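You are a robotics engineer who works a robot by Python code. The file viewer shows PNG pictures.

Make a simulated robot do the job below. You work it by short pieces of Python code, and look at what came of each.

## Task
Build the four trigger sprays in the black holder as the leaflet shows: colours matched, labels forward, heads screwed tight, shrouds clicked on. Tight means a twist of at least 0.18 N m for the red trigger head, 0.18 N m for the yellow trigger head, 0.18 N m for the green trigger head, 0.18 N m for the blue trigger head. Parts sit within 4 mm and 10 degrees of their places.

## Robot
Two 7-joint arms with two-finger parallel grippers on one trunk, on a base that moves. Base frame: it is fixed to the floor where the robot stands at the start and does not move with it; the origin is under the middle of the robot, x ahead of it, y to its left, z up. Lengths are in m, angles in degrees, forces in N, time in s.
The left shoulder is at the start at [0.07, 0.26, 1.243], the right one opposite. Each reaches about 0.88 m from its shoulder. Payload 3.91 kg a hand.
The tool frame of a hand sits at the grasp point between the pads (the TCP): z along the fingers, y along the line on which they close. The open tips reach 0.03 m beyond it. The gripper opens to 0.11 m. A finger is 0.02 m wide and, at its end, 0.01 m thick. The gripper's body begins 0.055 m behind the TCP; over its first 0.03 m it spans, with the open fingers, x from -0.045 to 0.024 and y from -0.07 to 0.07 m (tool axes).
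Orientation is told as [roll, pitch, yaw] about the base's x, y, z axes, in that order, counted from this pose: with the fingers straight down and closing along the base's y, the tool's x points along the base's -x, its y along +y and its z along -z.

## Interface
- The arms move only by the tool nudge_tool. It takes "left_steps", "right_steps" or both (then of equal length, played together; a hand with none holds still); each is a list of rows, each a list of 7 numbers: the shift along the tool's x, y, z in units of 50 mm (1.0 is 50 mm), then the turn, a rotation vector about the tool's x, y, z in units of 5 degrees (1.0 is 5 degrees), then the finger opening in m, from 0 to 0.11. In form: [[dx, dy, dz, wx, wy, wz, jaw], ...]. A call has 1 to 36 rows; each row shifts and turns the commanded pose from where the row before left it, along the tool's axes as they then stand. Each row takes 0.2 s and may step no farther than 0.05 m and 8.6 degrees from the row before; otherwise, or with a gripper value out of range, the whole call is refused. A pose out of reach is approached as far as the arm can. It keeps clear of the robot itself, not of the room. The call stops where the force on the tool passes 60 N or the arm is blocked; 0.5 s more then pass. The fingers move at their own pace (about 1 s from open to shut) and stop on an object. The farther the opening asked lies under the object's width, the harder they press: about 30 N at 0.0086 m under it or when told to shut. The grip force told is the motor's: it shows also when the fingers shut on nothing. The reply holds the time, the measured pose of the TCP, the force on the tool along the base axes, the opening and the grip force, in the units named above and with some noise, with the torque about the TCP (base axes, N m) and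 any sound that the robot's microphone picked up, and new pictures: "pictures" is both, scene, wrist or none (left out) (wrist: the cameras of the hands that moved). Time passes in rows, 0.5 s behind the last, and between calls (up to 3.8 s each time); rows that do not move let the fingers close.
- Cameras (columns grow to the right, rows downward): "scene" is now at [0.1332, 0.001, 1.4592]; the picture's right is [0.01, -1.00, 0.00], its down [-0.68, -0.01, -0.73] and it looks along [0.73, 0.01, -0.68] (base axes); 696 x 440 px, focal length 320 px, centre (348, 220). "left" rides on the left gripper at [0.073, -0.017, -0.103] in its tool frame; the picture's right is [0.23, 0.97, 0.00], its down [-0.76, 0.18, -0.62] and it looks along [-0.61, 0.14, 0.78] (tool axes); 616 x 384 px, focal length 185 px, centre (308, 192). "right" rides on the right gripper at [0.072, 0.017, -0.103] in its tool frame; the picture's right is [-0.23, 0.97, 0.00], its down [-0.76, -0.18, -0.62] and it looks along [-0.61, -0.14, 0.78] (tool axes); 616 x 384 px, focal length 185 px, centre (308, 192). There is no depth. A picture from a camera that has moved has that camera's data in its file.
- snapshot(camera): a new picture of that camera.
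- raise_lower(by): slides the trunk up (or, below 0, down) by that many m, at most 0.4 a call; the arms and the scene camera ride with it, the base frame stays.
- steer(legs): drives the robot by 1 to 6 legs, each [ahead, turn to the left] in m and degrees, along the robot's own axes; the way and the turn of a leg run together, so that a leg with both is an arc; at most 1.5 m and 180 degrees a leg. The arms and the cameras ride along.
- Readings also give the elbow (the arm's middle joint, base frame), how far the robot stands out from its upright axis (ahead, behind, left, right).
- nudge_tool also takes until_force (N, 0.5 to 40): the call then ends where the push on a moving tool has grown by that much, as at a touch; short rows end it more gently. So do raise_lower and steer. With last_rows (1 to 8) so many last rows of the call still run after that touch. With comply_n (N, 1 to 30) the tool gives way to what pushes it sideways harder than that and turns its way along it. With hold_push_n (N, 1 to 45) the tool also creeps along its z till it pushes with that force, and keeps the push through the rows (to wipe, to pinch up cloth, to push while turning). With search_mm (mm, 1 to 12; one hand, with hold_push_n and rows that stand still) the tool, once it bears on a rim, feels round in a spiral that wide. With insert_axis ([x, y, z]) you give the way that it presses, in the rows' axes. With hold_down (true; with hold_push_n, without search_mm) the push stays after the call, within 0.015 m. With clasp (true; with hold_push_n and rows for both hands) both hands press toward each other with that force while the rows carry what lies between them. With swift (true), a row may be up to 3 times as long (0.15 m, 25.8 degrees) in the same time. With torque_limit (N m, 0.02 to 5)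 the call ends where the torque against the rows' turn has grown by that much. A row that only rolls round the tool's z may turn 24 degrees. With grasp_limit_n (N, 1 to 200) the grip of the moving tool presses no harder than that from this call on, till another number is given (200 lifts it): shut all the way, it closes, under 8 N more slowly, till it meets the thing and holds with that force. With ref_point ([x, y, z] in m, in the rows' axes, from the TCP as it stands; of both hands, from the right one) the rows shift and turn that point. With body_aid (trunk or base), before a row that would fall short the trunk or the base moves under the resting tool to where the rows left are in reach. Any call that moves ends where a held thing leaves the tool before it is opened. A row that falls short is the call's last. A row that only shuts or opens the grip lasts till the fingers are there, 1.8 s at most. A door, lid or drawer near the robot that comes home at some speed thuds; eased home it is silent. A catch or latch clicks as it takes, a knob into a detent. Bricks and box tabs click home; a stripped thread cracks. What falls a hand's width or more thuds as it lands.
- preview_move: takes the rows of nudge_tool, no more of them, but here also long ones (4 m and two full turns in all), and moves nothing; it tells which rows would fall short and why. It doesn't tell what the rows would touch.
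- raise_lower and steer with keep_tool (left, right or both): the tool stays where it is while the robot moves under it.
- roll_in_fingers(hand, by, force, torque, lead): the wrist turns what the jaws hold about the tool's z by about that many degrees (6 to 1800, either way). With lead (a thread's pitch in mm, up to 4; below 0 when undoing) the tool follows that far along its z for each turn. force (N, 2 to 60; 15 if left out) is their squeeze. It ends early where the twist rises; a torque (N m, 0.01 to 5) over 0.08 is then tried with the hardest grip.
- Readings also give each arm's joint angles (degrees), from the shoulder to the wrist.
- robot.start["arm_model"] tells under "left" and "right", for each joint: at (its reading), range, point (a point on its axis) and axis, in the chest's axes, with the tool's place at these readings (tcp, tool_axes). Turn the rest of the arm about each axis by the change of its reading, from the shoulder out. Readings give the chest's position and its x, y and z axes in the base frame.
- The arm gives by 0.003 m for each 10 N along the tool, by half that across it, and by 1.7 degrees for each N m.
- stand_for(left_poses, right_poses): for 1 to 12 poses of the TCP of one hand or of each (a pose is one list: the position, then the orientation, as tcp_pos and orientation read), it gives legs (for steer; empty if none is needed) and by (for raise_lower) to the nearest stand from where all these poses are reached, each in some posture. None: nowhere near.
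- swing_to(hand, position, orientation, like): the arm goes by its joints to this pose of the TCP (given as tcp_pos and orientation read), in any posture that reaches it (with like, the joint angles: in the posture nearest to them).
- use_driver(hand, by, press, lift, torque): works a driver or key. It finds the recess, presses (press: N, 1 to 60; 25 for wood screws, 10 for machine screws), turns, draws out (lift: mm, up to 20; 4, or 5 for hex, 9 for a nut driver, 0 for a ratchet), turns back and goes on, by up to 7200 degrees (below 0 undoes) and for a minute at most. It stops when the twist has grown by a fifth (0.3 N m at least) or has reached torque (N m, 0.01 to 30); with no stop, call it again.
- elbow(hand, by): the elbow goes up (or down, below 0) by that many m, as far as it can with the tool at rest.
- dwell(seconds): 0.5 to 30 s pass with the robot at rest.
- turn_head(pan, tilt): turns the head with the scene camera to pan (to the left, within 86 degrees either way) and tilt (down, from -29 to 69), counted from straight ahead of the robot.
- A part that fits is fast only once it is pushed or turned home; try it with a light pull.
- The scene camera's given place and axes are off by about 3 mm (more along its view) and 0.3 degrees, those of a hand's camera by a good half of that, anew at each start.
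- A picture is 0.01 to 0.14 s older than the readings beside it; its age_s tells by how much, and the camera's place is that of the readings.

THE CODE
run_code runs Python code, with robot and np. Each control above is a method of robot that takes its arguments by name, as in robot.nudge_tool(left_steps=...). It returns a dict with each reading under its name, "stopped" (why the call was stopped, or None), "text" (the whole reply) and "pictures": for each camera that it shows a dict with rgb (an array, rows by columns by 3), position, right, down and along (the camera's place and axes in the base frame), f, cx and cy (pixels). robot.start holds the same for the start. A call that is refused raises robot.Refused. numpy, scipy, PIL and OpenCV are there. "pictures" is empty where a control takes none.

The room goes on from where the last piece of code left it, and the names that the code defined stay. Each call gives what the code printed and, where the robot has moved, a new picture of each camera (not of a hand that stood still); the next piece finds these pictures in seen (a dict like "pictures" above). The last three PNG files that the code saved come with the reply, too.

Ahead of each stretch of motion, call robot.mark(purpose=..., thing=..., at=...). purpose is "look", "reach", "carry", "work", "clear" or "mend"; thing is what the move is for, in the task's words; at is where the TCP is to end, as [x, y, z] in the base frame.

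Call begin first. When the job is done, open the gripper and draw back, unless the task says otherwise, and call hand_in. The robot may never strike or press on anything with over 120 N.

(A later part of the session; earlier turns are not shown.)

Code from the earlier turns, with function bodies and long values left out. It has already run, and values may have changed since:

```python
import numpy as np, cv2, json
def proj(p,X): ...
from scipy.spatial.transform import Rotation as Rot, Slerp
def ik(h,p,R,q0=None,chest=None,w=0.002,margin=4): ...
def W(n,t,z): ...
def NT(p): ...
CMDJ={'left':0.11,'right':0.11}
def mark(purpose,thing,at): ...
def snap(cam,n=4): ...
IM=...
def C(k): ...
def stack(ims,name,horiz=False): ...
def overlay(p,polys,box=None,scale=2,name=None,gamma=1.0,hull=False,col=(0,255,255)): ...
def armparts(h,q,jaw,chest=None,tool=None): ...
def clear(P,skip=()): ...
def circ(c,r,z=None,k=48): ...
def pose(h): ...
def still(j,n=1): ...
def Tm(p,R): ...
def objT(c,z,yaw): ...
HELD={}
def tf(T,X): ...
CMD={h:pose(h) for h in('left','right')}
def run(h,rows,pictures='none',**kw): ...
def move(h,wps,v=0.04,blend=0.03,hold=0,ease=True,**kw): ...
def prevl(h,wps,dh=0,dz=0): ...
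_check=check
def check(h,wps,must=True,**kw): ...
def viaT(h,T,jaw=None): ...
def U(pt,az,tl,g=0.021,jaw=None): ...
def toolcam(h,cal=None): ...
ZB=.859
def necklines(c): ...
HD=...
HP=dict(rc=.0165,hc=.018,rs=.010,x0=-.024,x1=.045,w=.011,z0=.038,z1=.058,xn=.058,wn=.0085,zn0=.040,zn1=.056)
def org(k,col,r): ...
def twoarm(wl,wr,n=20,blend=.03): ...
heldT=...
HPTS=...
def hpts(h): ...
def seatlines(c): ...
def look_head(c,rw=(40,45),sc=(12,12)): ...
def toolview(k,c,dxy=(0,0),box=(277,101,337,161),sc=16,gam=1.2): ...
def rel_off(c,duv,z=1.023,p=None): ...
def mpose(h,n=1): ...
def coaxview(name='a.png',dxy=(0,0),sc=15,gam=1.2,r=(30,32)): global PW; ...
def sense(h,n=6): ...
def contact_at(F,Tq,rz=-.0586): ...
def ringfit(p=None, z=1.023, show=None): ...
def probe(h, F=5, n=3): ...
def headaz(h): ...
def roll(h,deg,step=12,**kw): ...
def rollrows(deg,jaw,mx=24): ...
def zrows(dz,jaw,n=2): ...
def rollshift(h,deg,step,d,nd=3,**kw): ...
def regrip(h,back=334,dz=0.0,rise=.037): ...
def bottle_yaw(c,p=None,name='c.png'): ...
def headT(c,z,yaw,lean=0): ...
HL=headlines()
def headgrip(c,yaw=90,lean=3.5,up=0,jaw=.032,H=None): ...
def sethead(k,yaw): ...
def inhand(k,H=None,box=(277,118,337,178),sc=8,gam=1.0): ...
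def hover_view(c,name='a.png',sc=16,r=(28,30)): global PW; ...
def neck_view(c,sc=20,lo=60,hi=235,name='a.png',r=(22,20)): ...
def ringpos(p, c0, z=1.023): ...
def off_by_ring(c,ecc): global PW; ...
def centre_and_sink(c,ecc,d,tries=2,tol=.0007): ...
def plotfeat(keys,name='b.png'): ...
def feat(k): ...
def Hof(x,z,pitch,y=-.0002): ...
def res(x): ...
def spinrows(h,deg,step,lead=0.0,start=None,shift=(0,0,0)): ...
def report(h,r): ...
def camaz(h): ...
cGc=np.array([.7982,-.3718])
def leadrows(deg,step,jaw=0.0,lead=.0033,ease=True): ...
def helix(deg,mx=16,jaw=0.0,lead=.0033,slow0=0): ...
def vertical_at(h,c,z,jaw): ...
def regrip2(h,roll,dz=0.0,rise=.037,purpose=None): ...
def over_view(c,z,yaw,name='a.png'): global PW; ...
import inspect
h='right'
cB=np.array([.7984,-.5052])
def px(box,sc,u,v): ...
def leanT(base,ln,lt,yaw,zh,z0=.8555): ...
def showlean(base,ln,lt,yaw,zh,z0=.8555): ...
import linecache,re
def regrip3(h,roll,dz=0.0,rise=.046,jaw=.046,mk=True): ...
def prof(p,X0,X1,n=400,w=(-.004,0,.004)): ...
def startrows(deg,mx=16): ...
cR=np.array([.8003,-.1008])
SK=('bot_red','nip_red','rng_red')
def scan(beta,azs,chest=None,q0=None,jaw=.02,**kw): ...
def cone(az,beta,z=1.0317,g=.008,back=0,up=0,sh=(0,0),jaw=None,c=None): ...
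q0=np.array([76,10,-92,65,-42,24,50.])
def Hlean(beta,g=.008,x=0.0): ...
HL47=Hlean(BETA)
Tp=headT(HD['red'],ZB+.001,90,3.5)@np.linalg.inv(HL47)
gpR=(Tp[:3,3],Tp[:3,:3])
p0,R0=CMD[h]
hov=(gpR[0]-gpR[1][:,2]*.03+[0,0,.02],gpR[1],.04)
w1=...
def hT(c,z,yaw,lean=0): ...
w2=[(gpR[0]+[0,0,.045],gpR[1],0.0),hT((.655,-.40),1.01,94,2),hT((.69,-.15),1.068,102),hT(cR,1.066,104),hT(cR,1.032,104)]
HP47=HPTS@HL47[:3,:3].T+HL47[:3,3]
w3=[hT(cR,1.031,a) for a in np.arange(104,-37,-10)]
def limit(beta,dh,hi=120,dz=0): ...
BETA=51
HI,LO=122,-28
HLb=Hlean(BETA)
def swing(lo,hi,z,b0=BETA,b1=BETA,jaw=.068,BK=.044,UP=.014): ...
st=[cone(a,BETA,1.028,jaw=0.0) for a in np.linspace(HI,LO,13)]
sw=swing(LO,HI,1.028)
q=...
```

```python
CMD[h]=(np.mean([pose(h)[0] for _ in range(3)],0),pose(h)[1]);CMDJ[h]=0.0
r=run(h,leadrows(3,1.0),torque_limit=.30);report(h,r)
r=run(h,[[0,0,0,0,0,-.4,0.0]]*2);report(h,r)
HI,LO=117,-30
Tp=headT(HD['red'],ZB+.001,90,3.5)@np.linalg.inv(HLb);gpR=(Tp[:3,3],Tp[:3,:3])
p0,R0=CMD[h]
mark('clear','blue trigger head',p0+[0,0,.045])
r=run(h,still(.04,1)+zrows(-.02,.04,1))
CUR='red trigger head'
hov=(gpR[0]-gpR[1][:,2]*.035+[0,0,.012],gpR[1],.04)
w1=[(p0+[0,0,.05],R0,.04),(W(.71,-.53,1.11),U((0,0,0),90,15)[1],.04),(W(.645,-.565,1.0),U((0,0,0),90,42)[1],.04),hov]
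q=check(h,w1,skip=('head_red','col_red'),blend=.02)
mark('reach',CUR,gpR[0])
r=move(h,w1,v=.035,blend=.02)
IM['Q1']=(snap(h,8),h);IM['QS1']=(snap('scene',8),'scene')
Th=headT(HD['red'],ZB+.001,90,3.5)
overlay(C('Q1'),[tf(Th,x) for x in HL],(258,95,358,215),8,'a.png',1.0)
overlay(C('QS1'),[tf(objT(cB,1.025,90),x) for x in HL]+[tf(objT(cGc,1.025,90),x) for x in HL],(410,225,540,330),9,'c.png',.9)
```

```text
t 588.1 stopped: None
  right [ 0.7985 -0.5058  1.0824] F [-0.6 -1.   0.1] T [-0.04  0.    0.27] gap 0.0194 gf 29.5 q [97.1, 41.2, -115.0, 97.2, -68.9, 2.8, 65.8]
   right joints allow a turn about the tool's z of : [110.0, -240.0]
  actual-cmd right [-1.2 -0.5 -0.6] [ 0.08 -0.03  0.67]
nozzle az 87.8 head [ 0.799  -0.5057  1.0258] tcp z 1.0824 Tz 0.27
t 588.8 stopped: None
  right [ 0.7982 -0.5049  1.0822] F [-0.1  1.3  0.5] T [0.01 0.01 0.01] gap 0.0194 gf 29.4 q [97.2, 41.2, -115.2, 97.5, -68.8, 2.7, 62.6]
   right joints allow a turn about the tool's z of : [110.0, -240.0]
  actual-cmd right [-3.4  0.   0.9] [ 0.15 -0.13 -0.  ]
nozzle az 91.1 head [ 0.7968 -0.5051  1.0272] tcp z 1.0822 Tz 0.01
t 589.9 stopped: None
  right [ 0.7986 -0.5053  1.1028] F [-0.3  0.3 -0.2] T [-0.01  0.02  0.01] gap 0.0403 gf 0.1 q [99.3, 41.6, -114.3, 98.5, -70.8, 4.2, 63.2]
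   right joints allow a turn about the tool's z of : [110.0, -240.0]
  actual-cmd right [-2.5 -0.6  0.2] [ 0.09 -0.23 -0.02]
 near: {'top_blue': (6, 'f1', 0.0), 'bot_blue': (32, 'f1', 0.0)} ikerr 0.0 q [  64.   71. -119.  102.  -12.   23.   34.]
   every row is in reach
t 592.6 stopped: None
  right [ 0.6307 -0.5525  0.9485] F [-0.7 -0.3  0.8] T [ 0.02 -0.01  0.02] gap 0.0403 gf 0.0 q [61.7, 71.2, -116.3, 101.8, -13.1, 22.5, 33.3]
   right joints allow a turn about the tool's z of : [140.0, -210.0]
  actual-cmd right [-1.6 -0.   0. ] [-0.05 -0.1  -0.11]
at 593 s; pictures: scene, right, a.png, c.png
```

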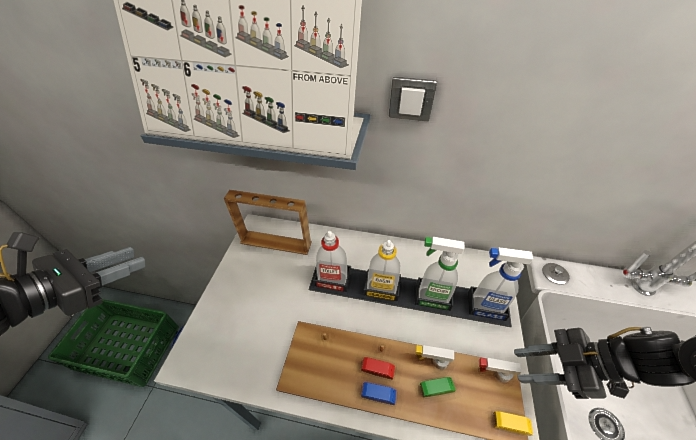

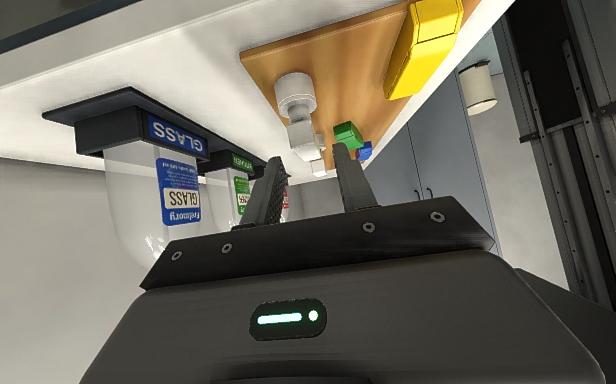

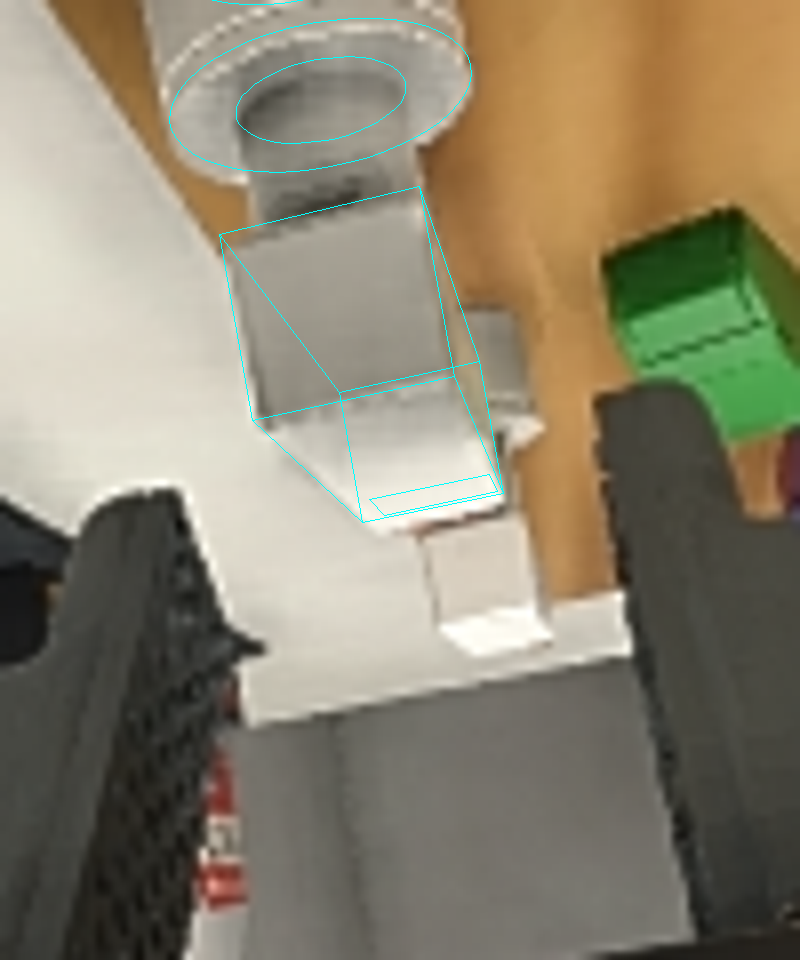

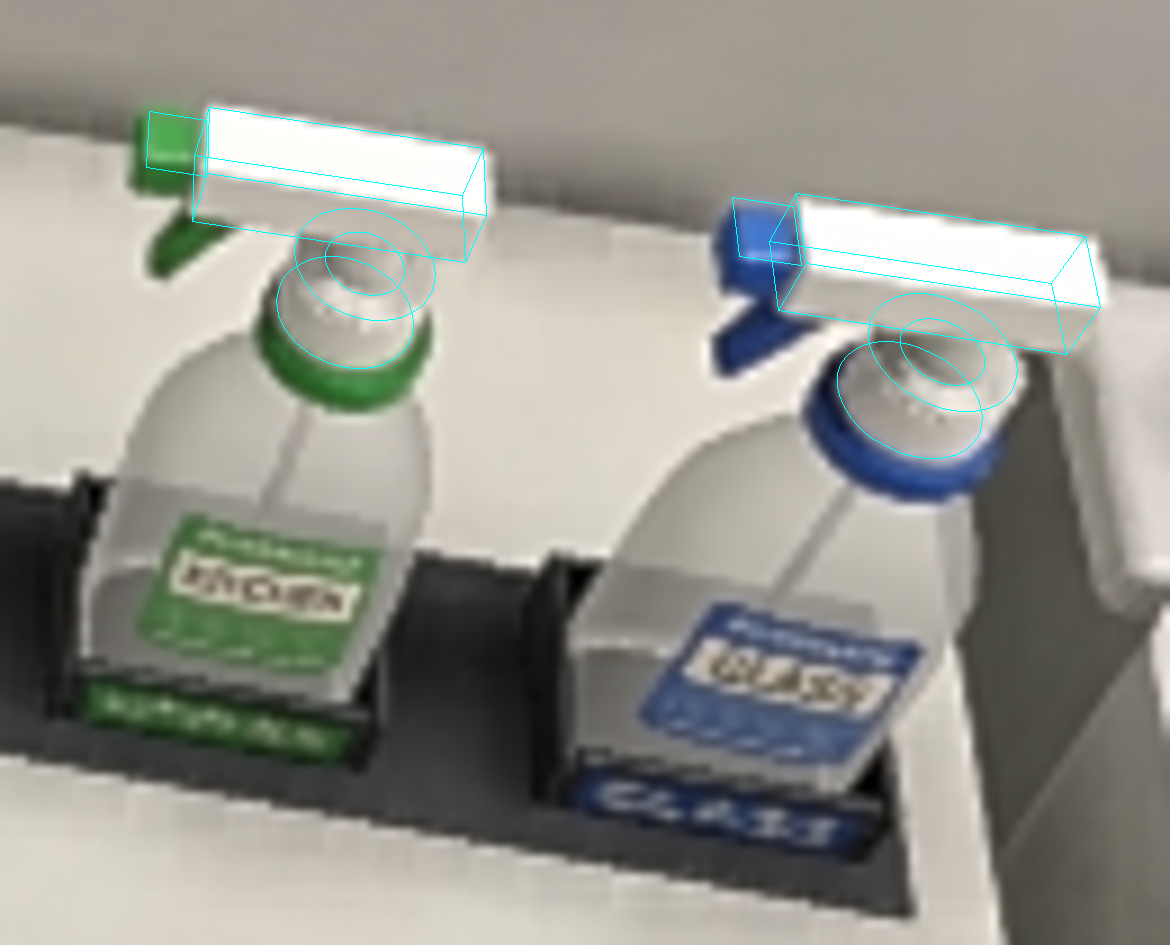

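```python
r=move(h,[(gpR[0]-gpR[1][:,2]*.015+[0,0,.003],gpR[1],.036),(*gpR,.034)],v=.02,blend=.008);assert np.linalg.norm(r[h+'_contact_force'])<3
r=run(h,still(0.0,1),grasp_limit_n=200);assert .018<r[h+'_finger_gap']<.0215
HELD[h]=HLb.copy()
IM['Q2']=(snap(h,8),h)
mark('carry',CUR,cone(104,BETA)[0])
up=Rot.from_rotvec(np.radians(2.0)*W(-1,0,0)).apply([0,0,1])*0+np.array([0,0,1.])
r=move(h,[(gpR[0]+up*.045,gpR[1],0.0)],v=.012,until_force=4)
IM['Q3']=(snap(h,8),h)
tc=toolcam(h)
def inh(k,H=None,box=(268,85,348,185),sc=7,gam=1.0):
    p=dict(IM[k][0]);p.update({x:tc[x] for x in('position','right','down','along')});H=HELD[h] if H is None else H
    return overlay(p,[tf(H,x) for x in HL],box,sc,None,gam)
stack([inh('Q2'),inh('Q3')],'a.png',True)
```

```text
t 593.7 stopped: None
  right [ 0.6323 -0.5275  0.913 ] F [ 0.3 -0.2 -0.5] T [0. 0. 0.] gap 0.034 gf 0.1 q [59.1, 65.2, -118.9, 98.3, -7.3, 20.5, 34.8]
   right joints allow a turn about the tool's z of : [140.0, -210.0]
  actual-cmd right [-1.2  0.4  1.1] [ 0.   -0.04 -0.21]
t 594.5 stopped: None
  right [ 0.6324 -0.5275  0.913 ] F [0.2 0.2 0.3] T [0.01 0.01 0.01] gap 0.0189 gf 29.9 q [59.0, 65.2, -118.9, 98.3, -7.3, 20.5, 34.8]
   right_mean force : [0.13, -0.06, -0.1]
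   right joints allow a turn about the tool's z of : [140.0, -210.0]
  actual-cmd right [-1.1  0.4  1. ] [ 0.01 -0.05 -0.21]
t 596.7 stopped: None
  right [ 0.6324 -0.5245  0.9587] F [-0.   0.2 -0.1] T [-0.01  0.02  0.04] gap 0.0189 gf 30.3 q [64.1, 70.2, -117.3, 106.0, -13.2, 18.2, 36.0]
   right joints allow a turn about the tool's z of : [140.0, -210.0]
  actual-cmd right [-1.8  0.1  0.3] [-0.01 -0.05 -0.07]
at 597 s; pictures: scene, right, a.png
```

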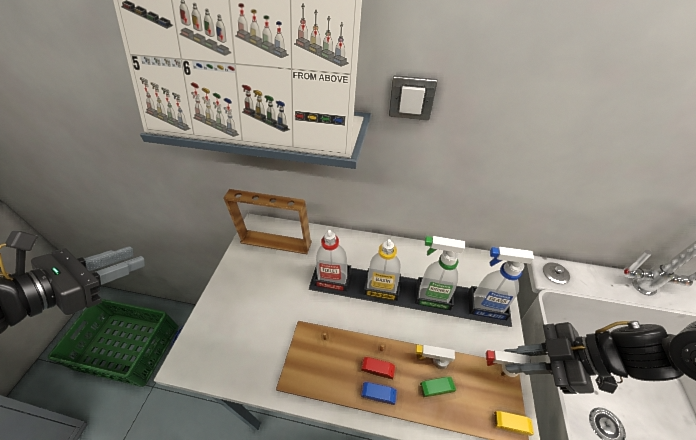

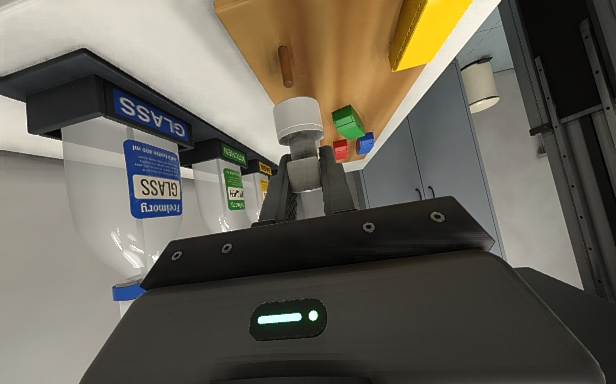

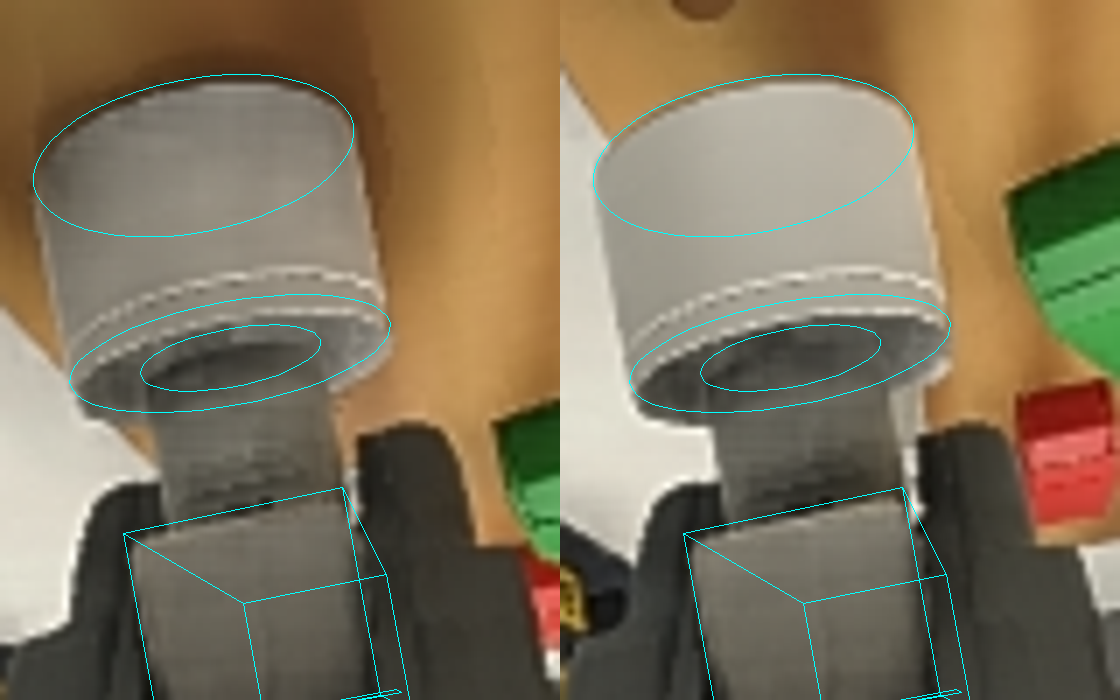

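```python
stack([inh('Q3',box=(278,140,338,215),sc=12,gam=.7),overlay(IM['Q3'][0],[],(278,140,338,215),12,None,.7)],'a.png',True)
stack([overlay(C('Q1'),[tf(Th,x) for x in HL],(265,60,335,185),8,None,1.3),overlay(C('Q1'),[],(265,60,335,185),8,None,1.3)],'b.png',True)
print(HP if 'HP' in globals() else None)
```

```text
{'rc': 0.0166, 'hc': 0.0205, 'rs': np.float64(0.009379022295621752), 'x0': -0.0185, 'x1': 0.0445, 'w': 0.01, 'z0': 0.0395, 'z1': 0.058, 'xn': 0.058, 'wn': 0.0085, 'zn0': 0.04, 'zn1': 0.055}
at 597 s; pictures: a.png, b.png
```

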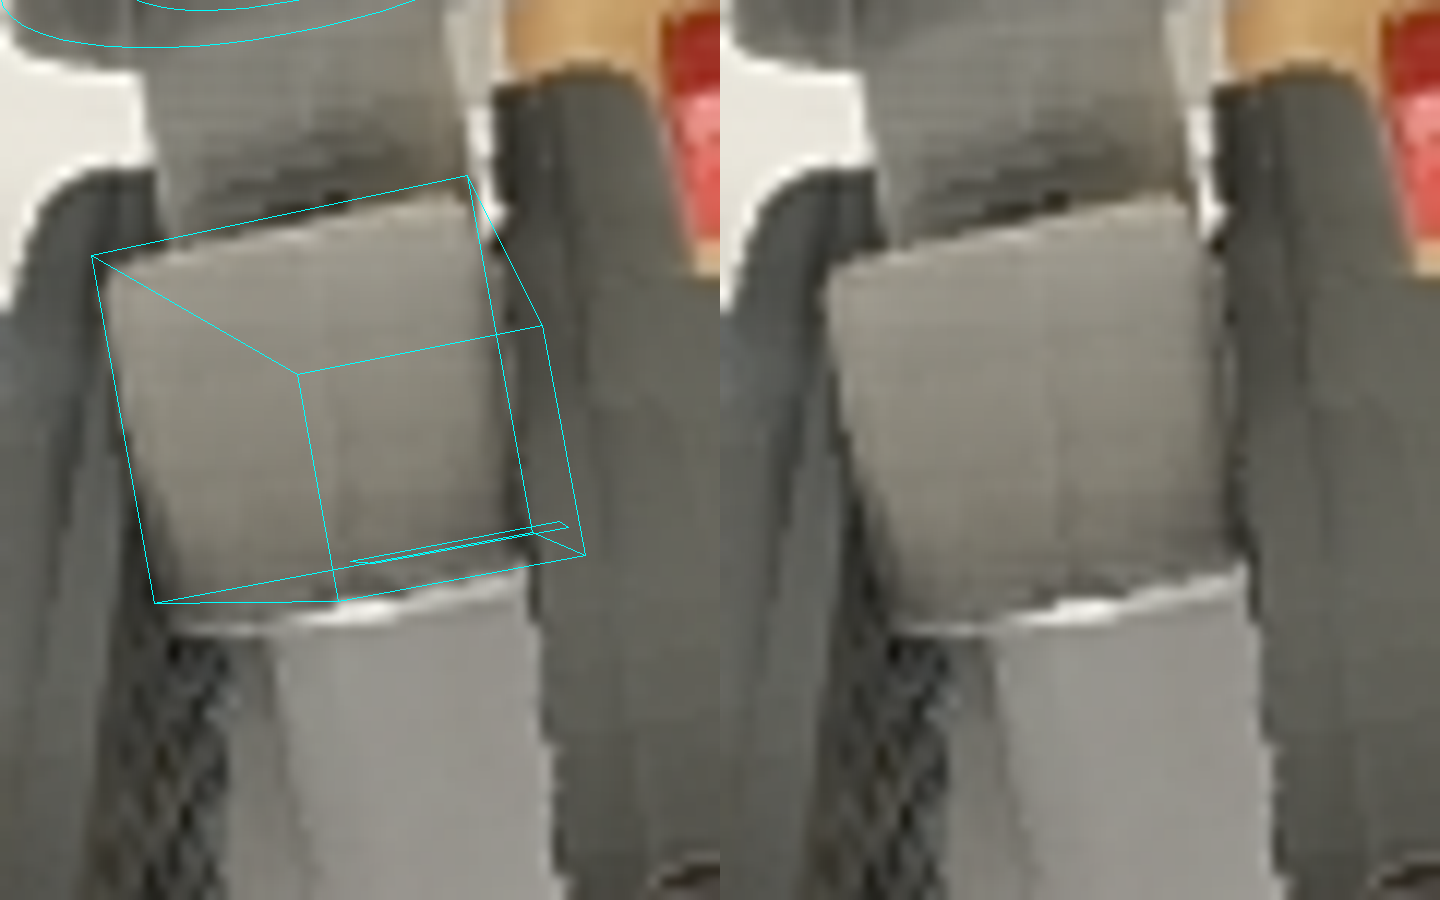

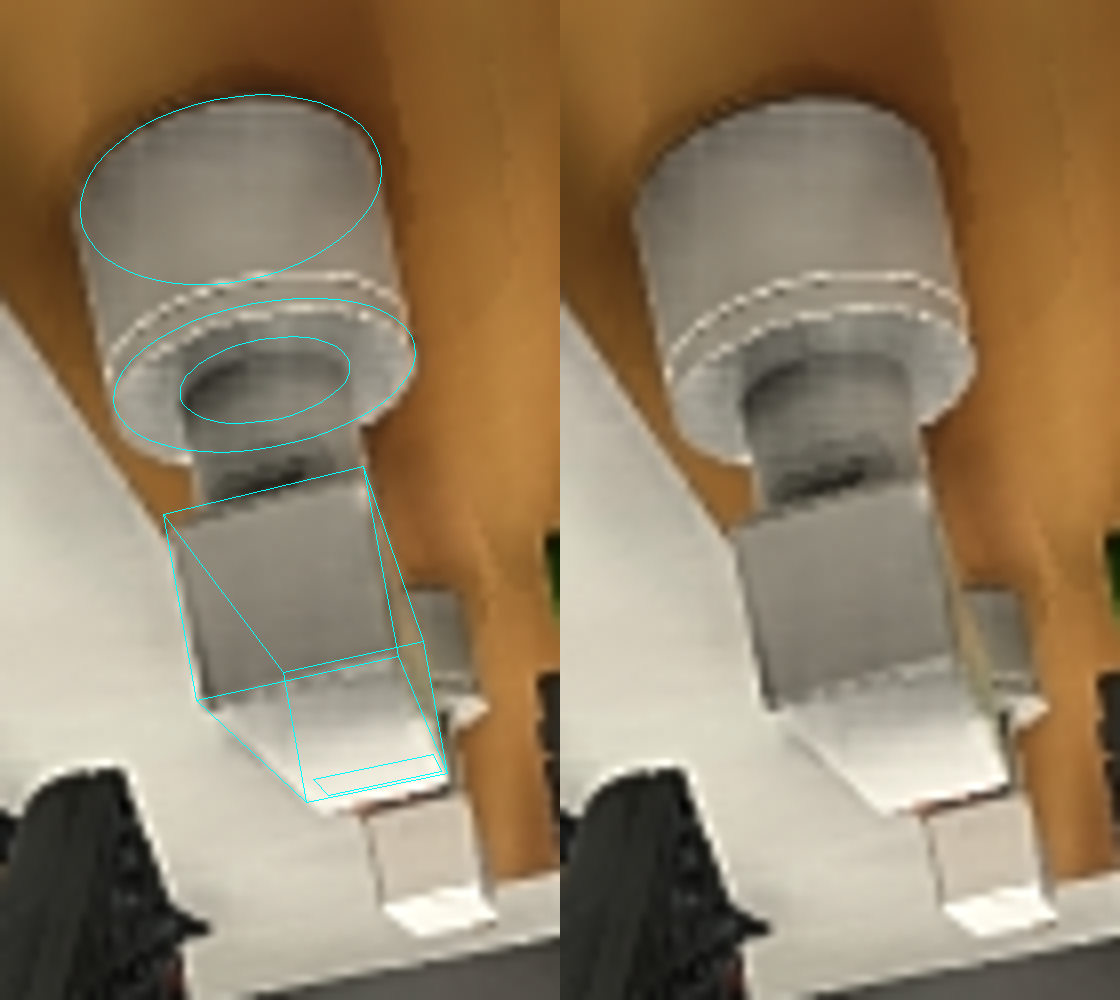

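```python
def Hadj(H,dx=0,dy=0,dz=0,pitch=0):
    M=np.eye(4);M[:3,:3]=Rot.from_euler('y',pitch,degrees=True).as_matrix();c=np.array([0,0,.049]);M[:3,3]=c-M[:3,:3]@c+[dx,dy,dz];return H@M
HELD[h]=Hadj(HLb,dz=.0007,pitch=-.5)
w2=[viaT(h,headT((.65,-.40),1.0,93,2),0.0),viaT(h,headT((.70,-.135),1.066,101),0.0),viaT(h,headT(cR,1.065,104),0.0)]
q=check(h,w2,skip=('head_red','col_red'),blend=.03,held=hpts(h))
r=move(h,w2,v=.035,blend=.03)
IM['Q4']=(snap(h,8),h);IM['QS4']=(snap('scene',8),'scene');IM['QL4']=(snap('left',8),'left')
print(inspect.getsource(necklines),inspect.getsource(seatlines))
T=heldT(h)
L=[tf(T,x) for x in HL[:3]]+seatlines(cR)
overlay(C('Q4'),L,(255,45,345,155),9,'a.png',1.0)
stack([around_(k) for k in ()] or [overlay(C('QS4'),L,(305,205,365,265),13,None,1.2)],'b.png',True)
```

```text
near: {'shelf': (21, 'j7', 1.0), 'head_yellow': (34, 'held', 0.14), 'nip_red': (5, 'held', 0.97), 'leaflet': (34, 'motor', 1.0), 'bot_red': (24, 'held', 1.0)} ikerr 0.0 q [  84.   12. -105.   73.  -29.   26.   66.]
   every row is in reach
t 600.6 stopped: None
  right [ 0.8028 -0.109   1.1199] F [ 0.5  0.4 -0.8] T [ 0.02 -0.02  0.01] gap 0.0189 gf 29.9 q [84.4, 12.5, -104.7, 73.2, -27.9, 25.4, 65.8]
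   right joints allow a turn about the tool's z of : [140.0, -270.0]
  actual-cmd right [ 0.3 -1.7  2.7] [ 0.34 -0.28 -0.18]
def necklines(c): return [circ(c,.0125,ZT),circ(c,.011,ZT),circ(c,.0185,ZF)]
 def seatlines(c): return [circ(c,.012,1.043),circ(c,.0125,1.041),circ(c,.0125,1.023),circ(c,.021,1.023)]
at 601 s; pictures: scene, right, a.png, b.png
```

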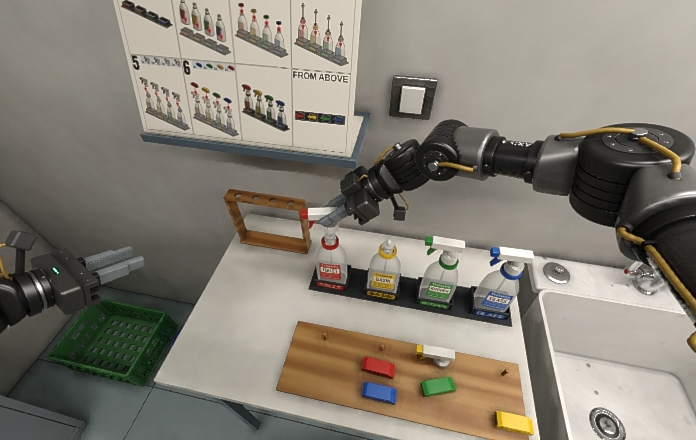

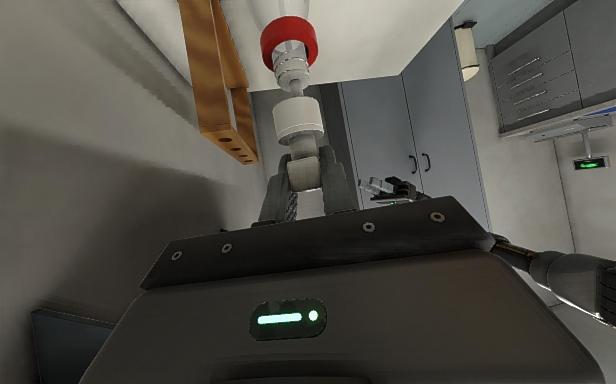

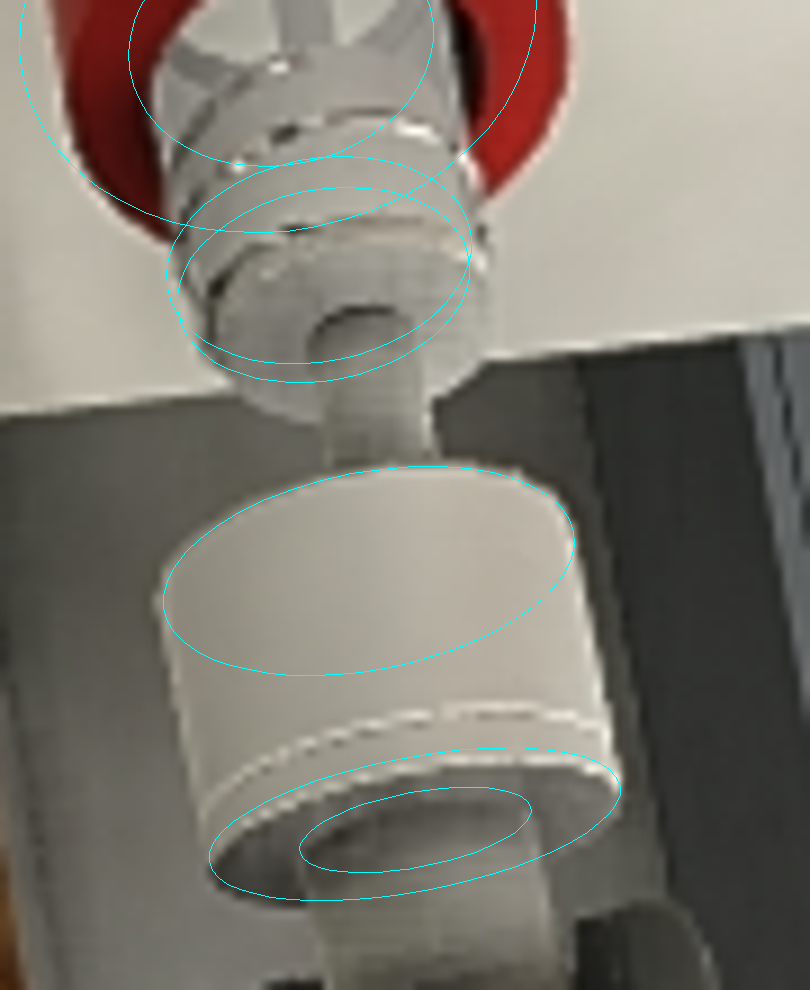

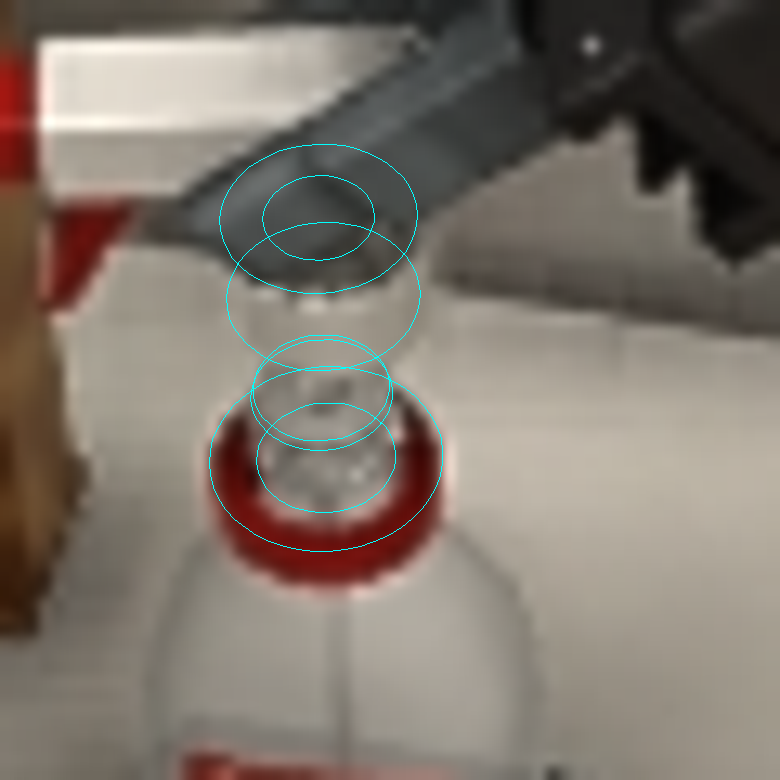

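```python
def hcirc(x,y,z,r,k=64): a=np.linspace(0,2*np.pi,k);return np.c_[x+r*np.cos(a),y+r*np.sin(a),z+0*a]
def neckin(k,x,y,zc,box=(262,40,332,125),sc=11,lo=50,hi=235,lines=True,H=None):
    p=dict(IM[k][0]);p.update({a:tc[a] for a in('position','right','down','along')});H=HELD[h] if H is None else H
    p['f32']=np.clip((p['f32']-lo)/(hi-lo)*255,0,255)
    L=[hcirc(0,0,0,.0166),hcirc(x,y,1.043-zc,.012),hcirc(x,y,1.043-zc,.0042),hcirc(x,y,1.023-zc,.0125)]
    return overlay(p,[tf(H,a) for a in L] if lines else [],box,sc,None,1.0)
print('head y in world',NT(heldT(h)[:3,1]))
stack([neckin('Q4',.0045,.0013,1.065),neckin('Q4',.004,.0013,1.065,lines=False)],'a.png',True)
p=C('QS4');q_=dict(p);q_['f32']=np.clip((p['f32']-110)/(200-110)*255,0,255)
overlay(q_,[],(315,215,347,252),24,'b.png',1.0)
p=C('QL4');Tc=Tm(*CMD[h])@HELD[h]
uv=proj(p,W(*cR,1.05));print(uv)
stack([overlay(p,[tf(Tc,x) for x in HL[:3]]+seatlines(cR),(uv[0]-25,uv[1]-30,uv[0]+35,uv[1]+25),12,None,1.0),overlay(p,[],(uv[0]-25,uv[1]-30,uv[0]+35,uv[1]+25),12,None,1.0)],'c.png',True)
```

```text
head y in world [-0.971  -0.2389 -0.0061]
[422.4131  82.7271]
at 601 s; pictures: a.png, b.png, c.png
```

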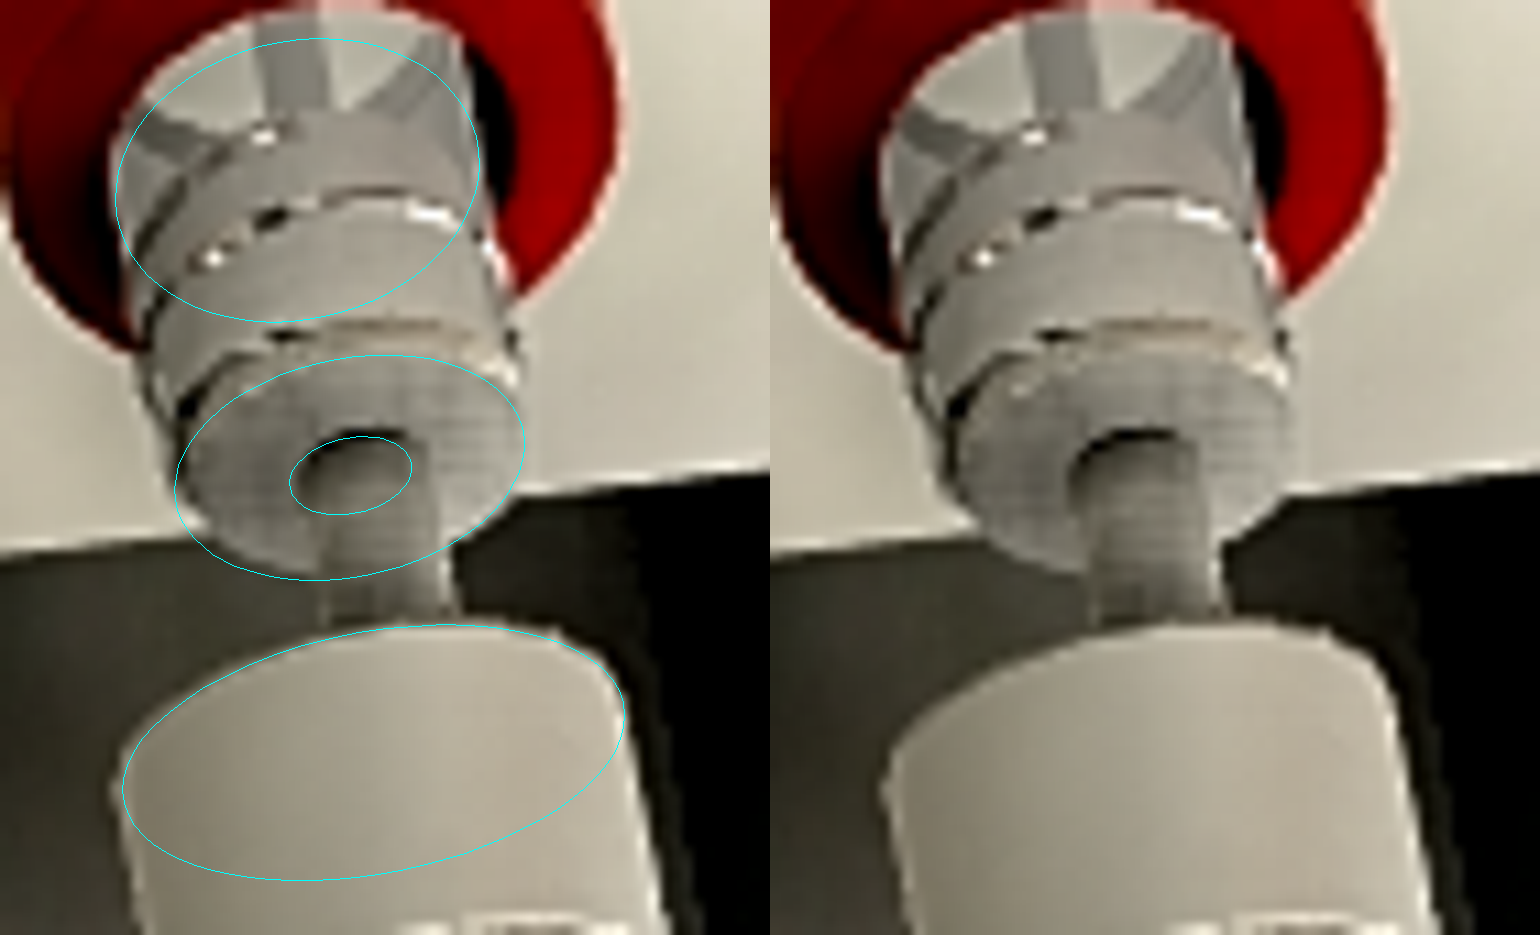

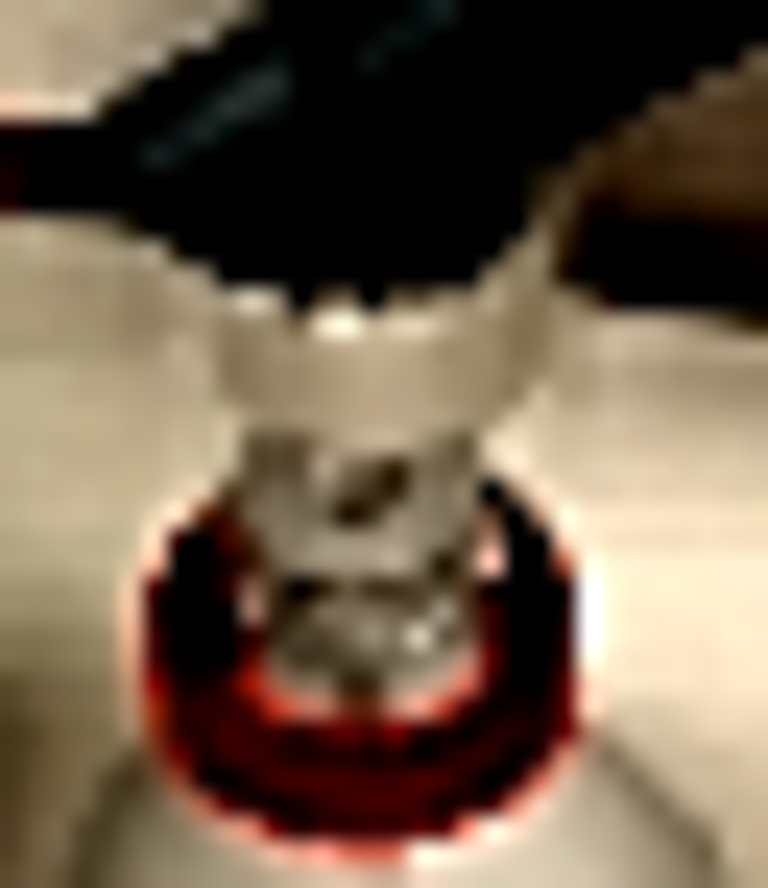

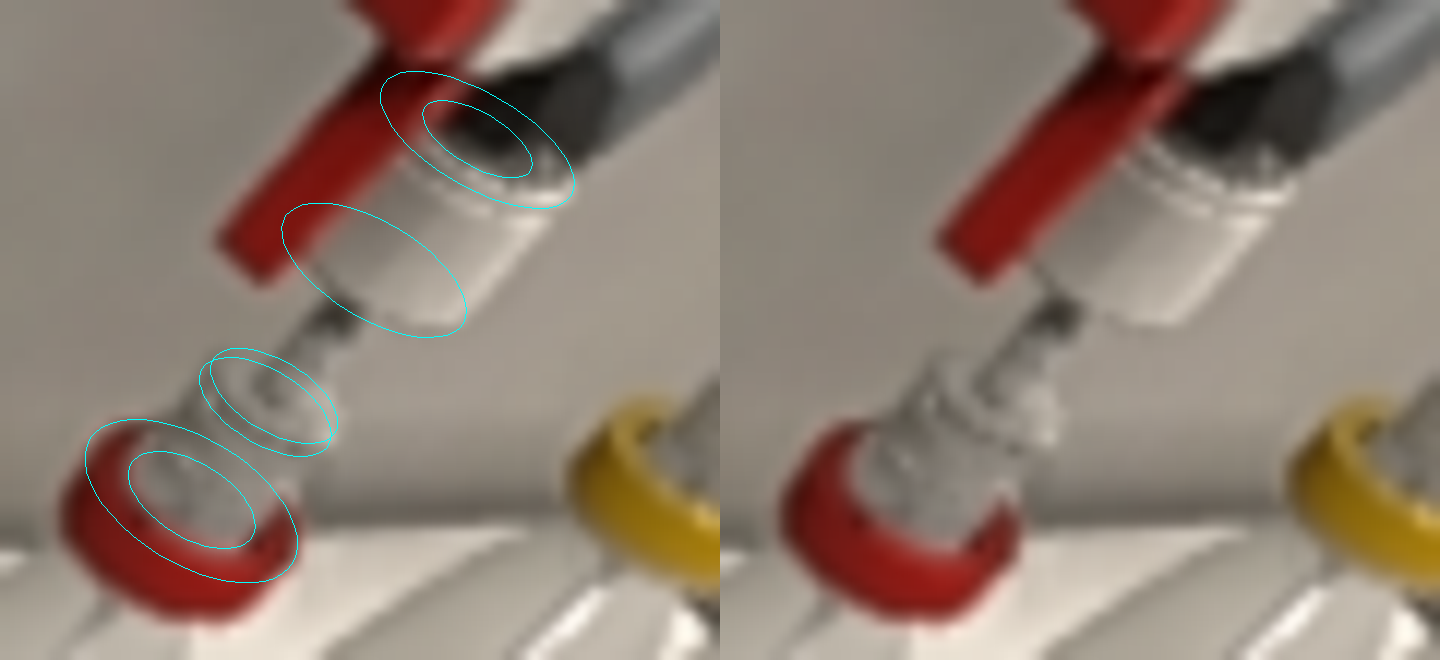

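```python
cRc=cR+[-.0024,.0031]
r=move(h,[viaT(h,headT(cRc,1.061,104),0.0),viaT(h,headT(cRc,1.049,104),0.0)],v=.008,blend=.003)
IM['Q5']=(snap(h,10),h);IM['QS5']=(snap('scene',10),'scene');IM['QL5']=(snap('left',8),'left')
bx=(262,58,332,125)
stack([neckin('Q5',0,0,1.049,box=bx),neckin('Q5',0,0,1.049,box=bx,lines=False)],'a.png',True)
def sceneview(k,c,zc,lo=110,hi=200):
    p=C(k);q_=dict(p);q_['f32']=np.clip((p['f32']-lo)/(hi-lo)*255,0,255);uv=proj(p,W(*c,1.04));b=(uv[0]-16,uv[1]-20,uv[0]+16,uv[1]+17)
    return stack([overlay(q_,[circ(c,.0166,zc),circ(c,.0166,zc+.0205),circ(c,.021,1.023)],b,22,None,1.0),overlay(q_,[],b,22,None,1.0)],'b.png',True)
sceneview('QS5',cR,1.049)
```

```text
t 601.6 stopped: None
  right [ 0.7995 -0.1041  1.1027] F [-0.  -0.1  0.2] T [ 0.02 -0.02  0.  ] gap 0.0189 gf 29.6 q [82.7, 11.8, -105.0, 72.5, -27.3, 24.5, 64.9]
   right joints allow a turn about the tool's z of : [150.0, -260.0]
  actual-cmd right [-0.6 -0.4  0.5] [ 0.31 -0.32 -0.21]
at 602 s; pictures: scene, right, a.png, b.png
```

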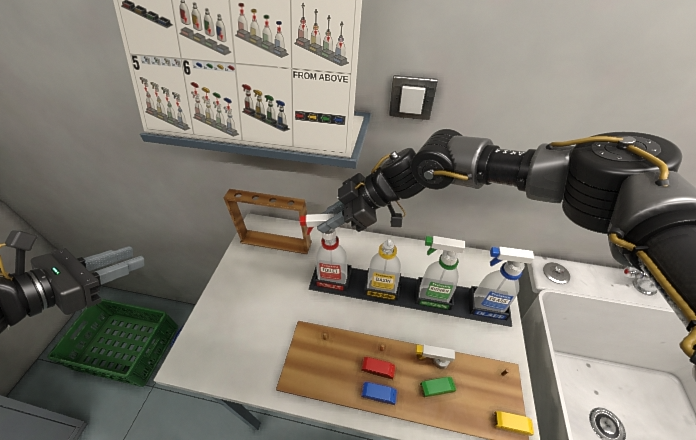

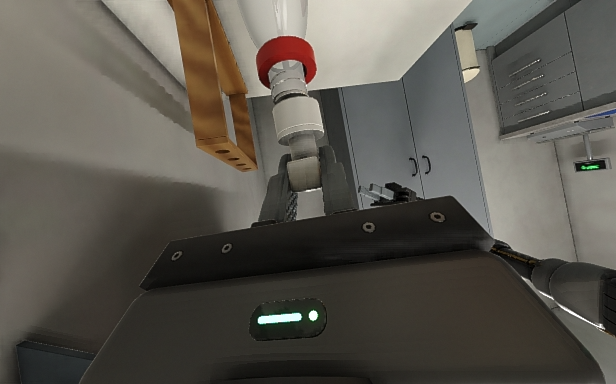

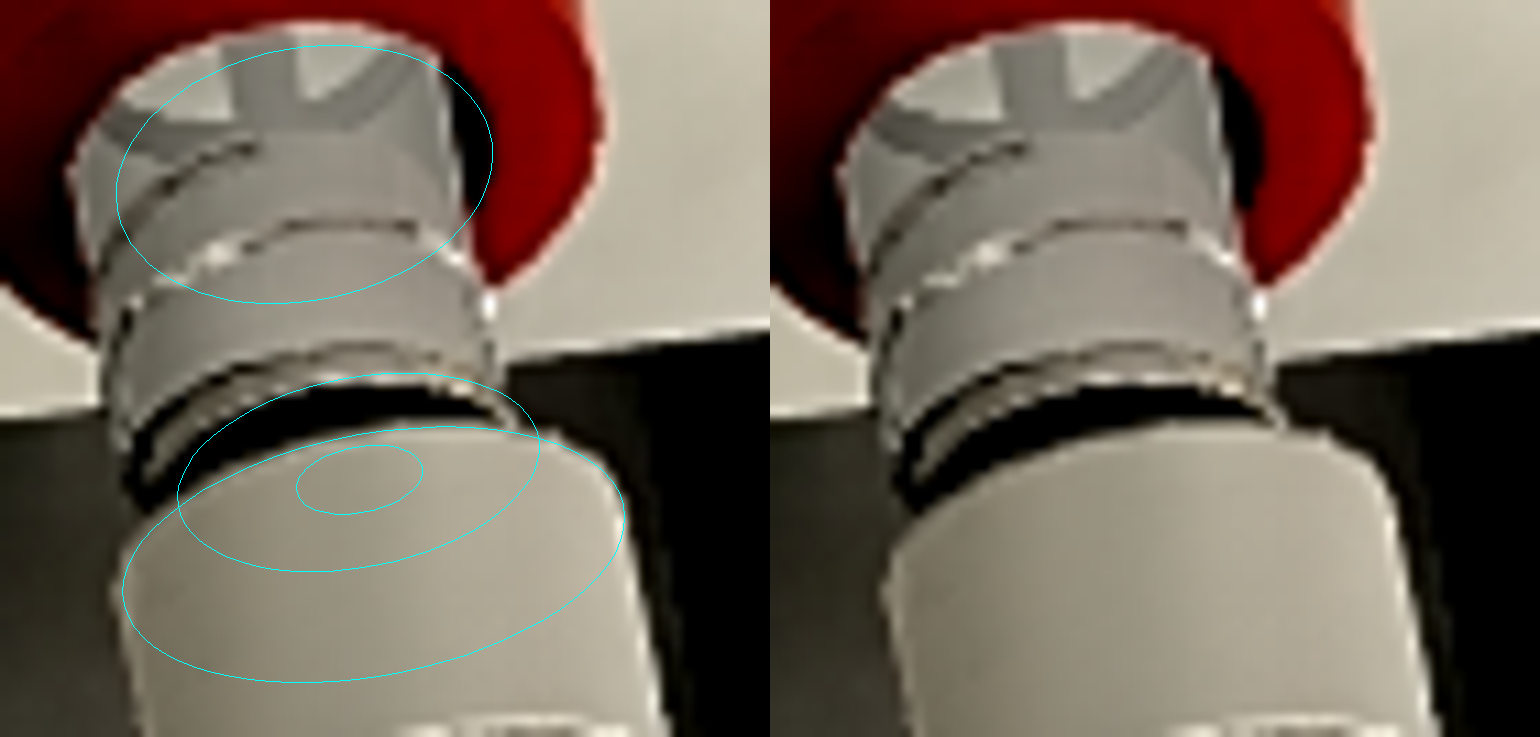

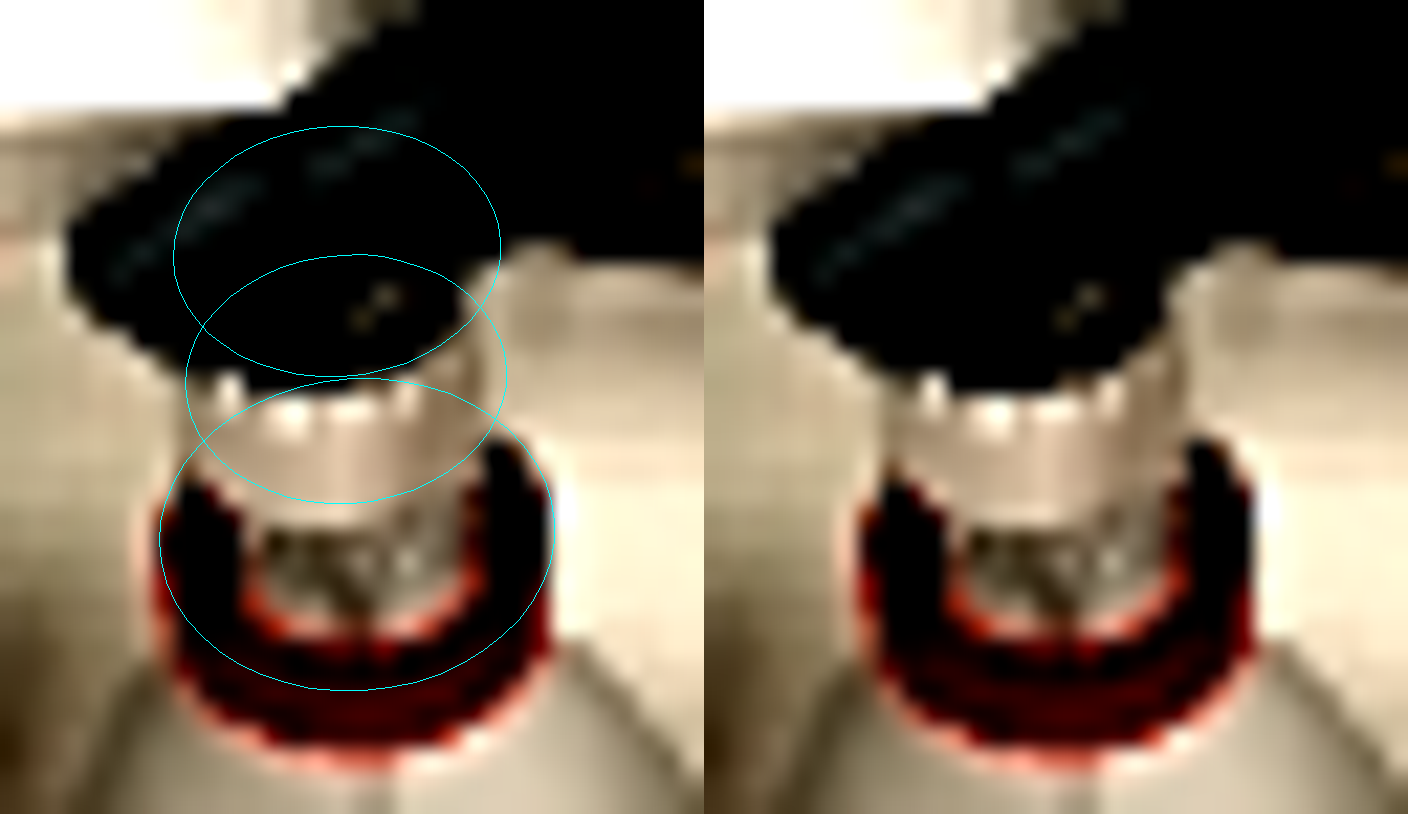

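```python
cRc=cRc+[.0017,-.0009]
r=move(h,[viaT(h,headT(cRc,1.0468,104),0.0)],v=.004,hold=1)
IM['Q6']=(snap(h,10),h);IM['QS6']=(snap('scene',10),'scene')
stack([neckin('Q6',0,0,1.0468,box=bx),neckin('Q6',0,0,1.0468,box=bx,lines=False)],'a.png',True)
sceneview('QS6',cR,1.0468)
```

```text
t 602.2 stopped: None
  right [ 0.8007 -0.1048  1.0998] F [ 0.3  0.  -0.2] T [-0.   -0.01 -0.01] gap 0.0189 gf 30.5 q [82.5, 11.7, -105.2, 71.7, -27.2, 25.0, 64.5]
   right joints allow a turn about the tool's z of : [150.0, -260.0]
  actual-cmd right [-0.4 -0.9 -0.4] [ 0.3  -0.25 -0.17]
at 602 s; pictures: scene, a.png, b.png
```

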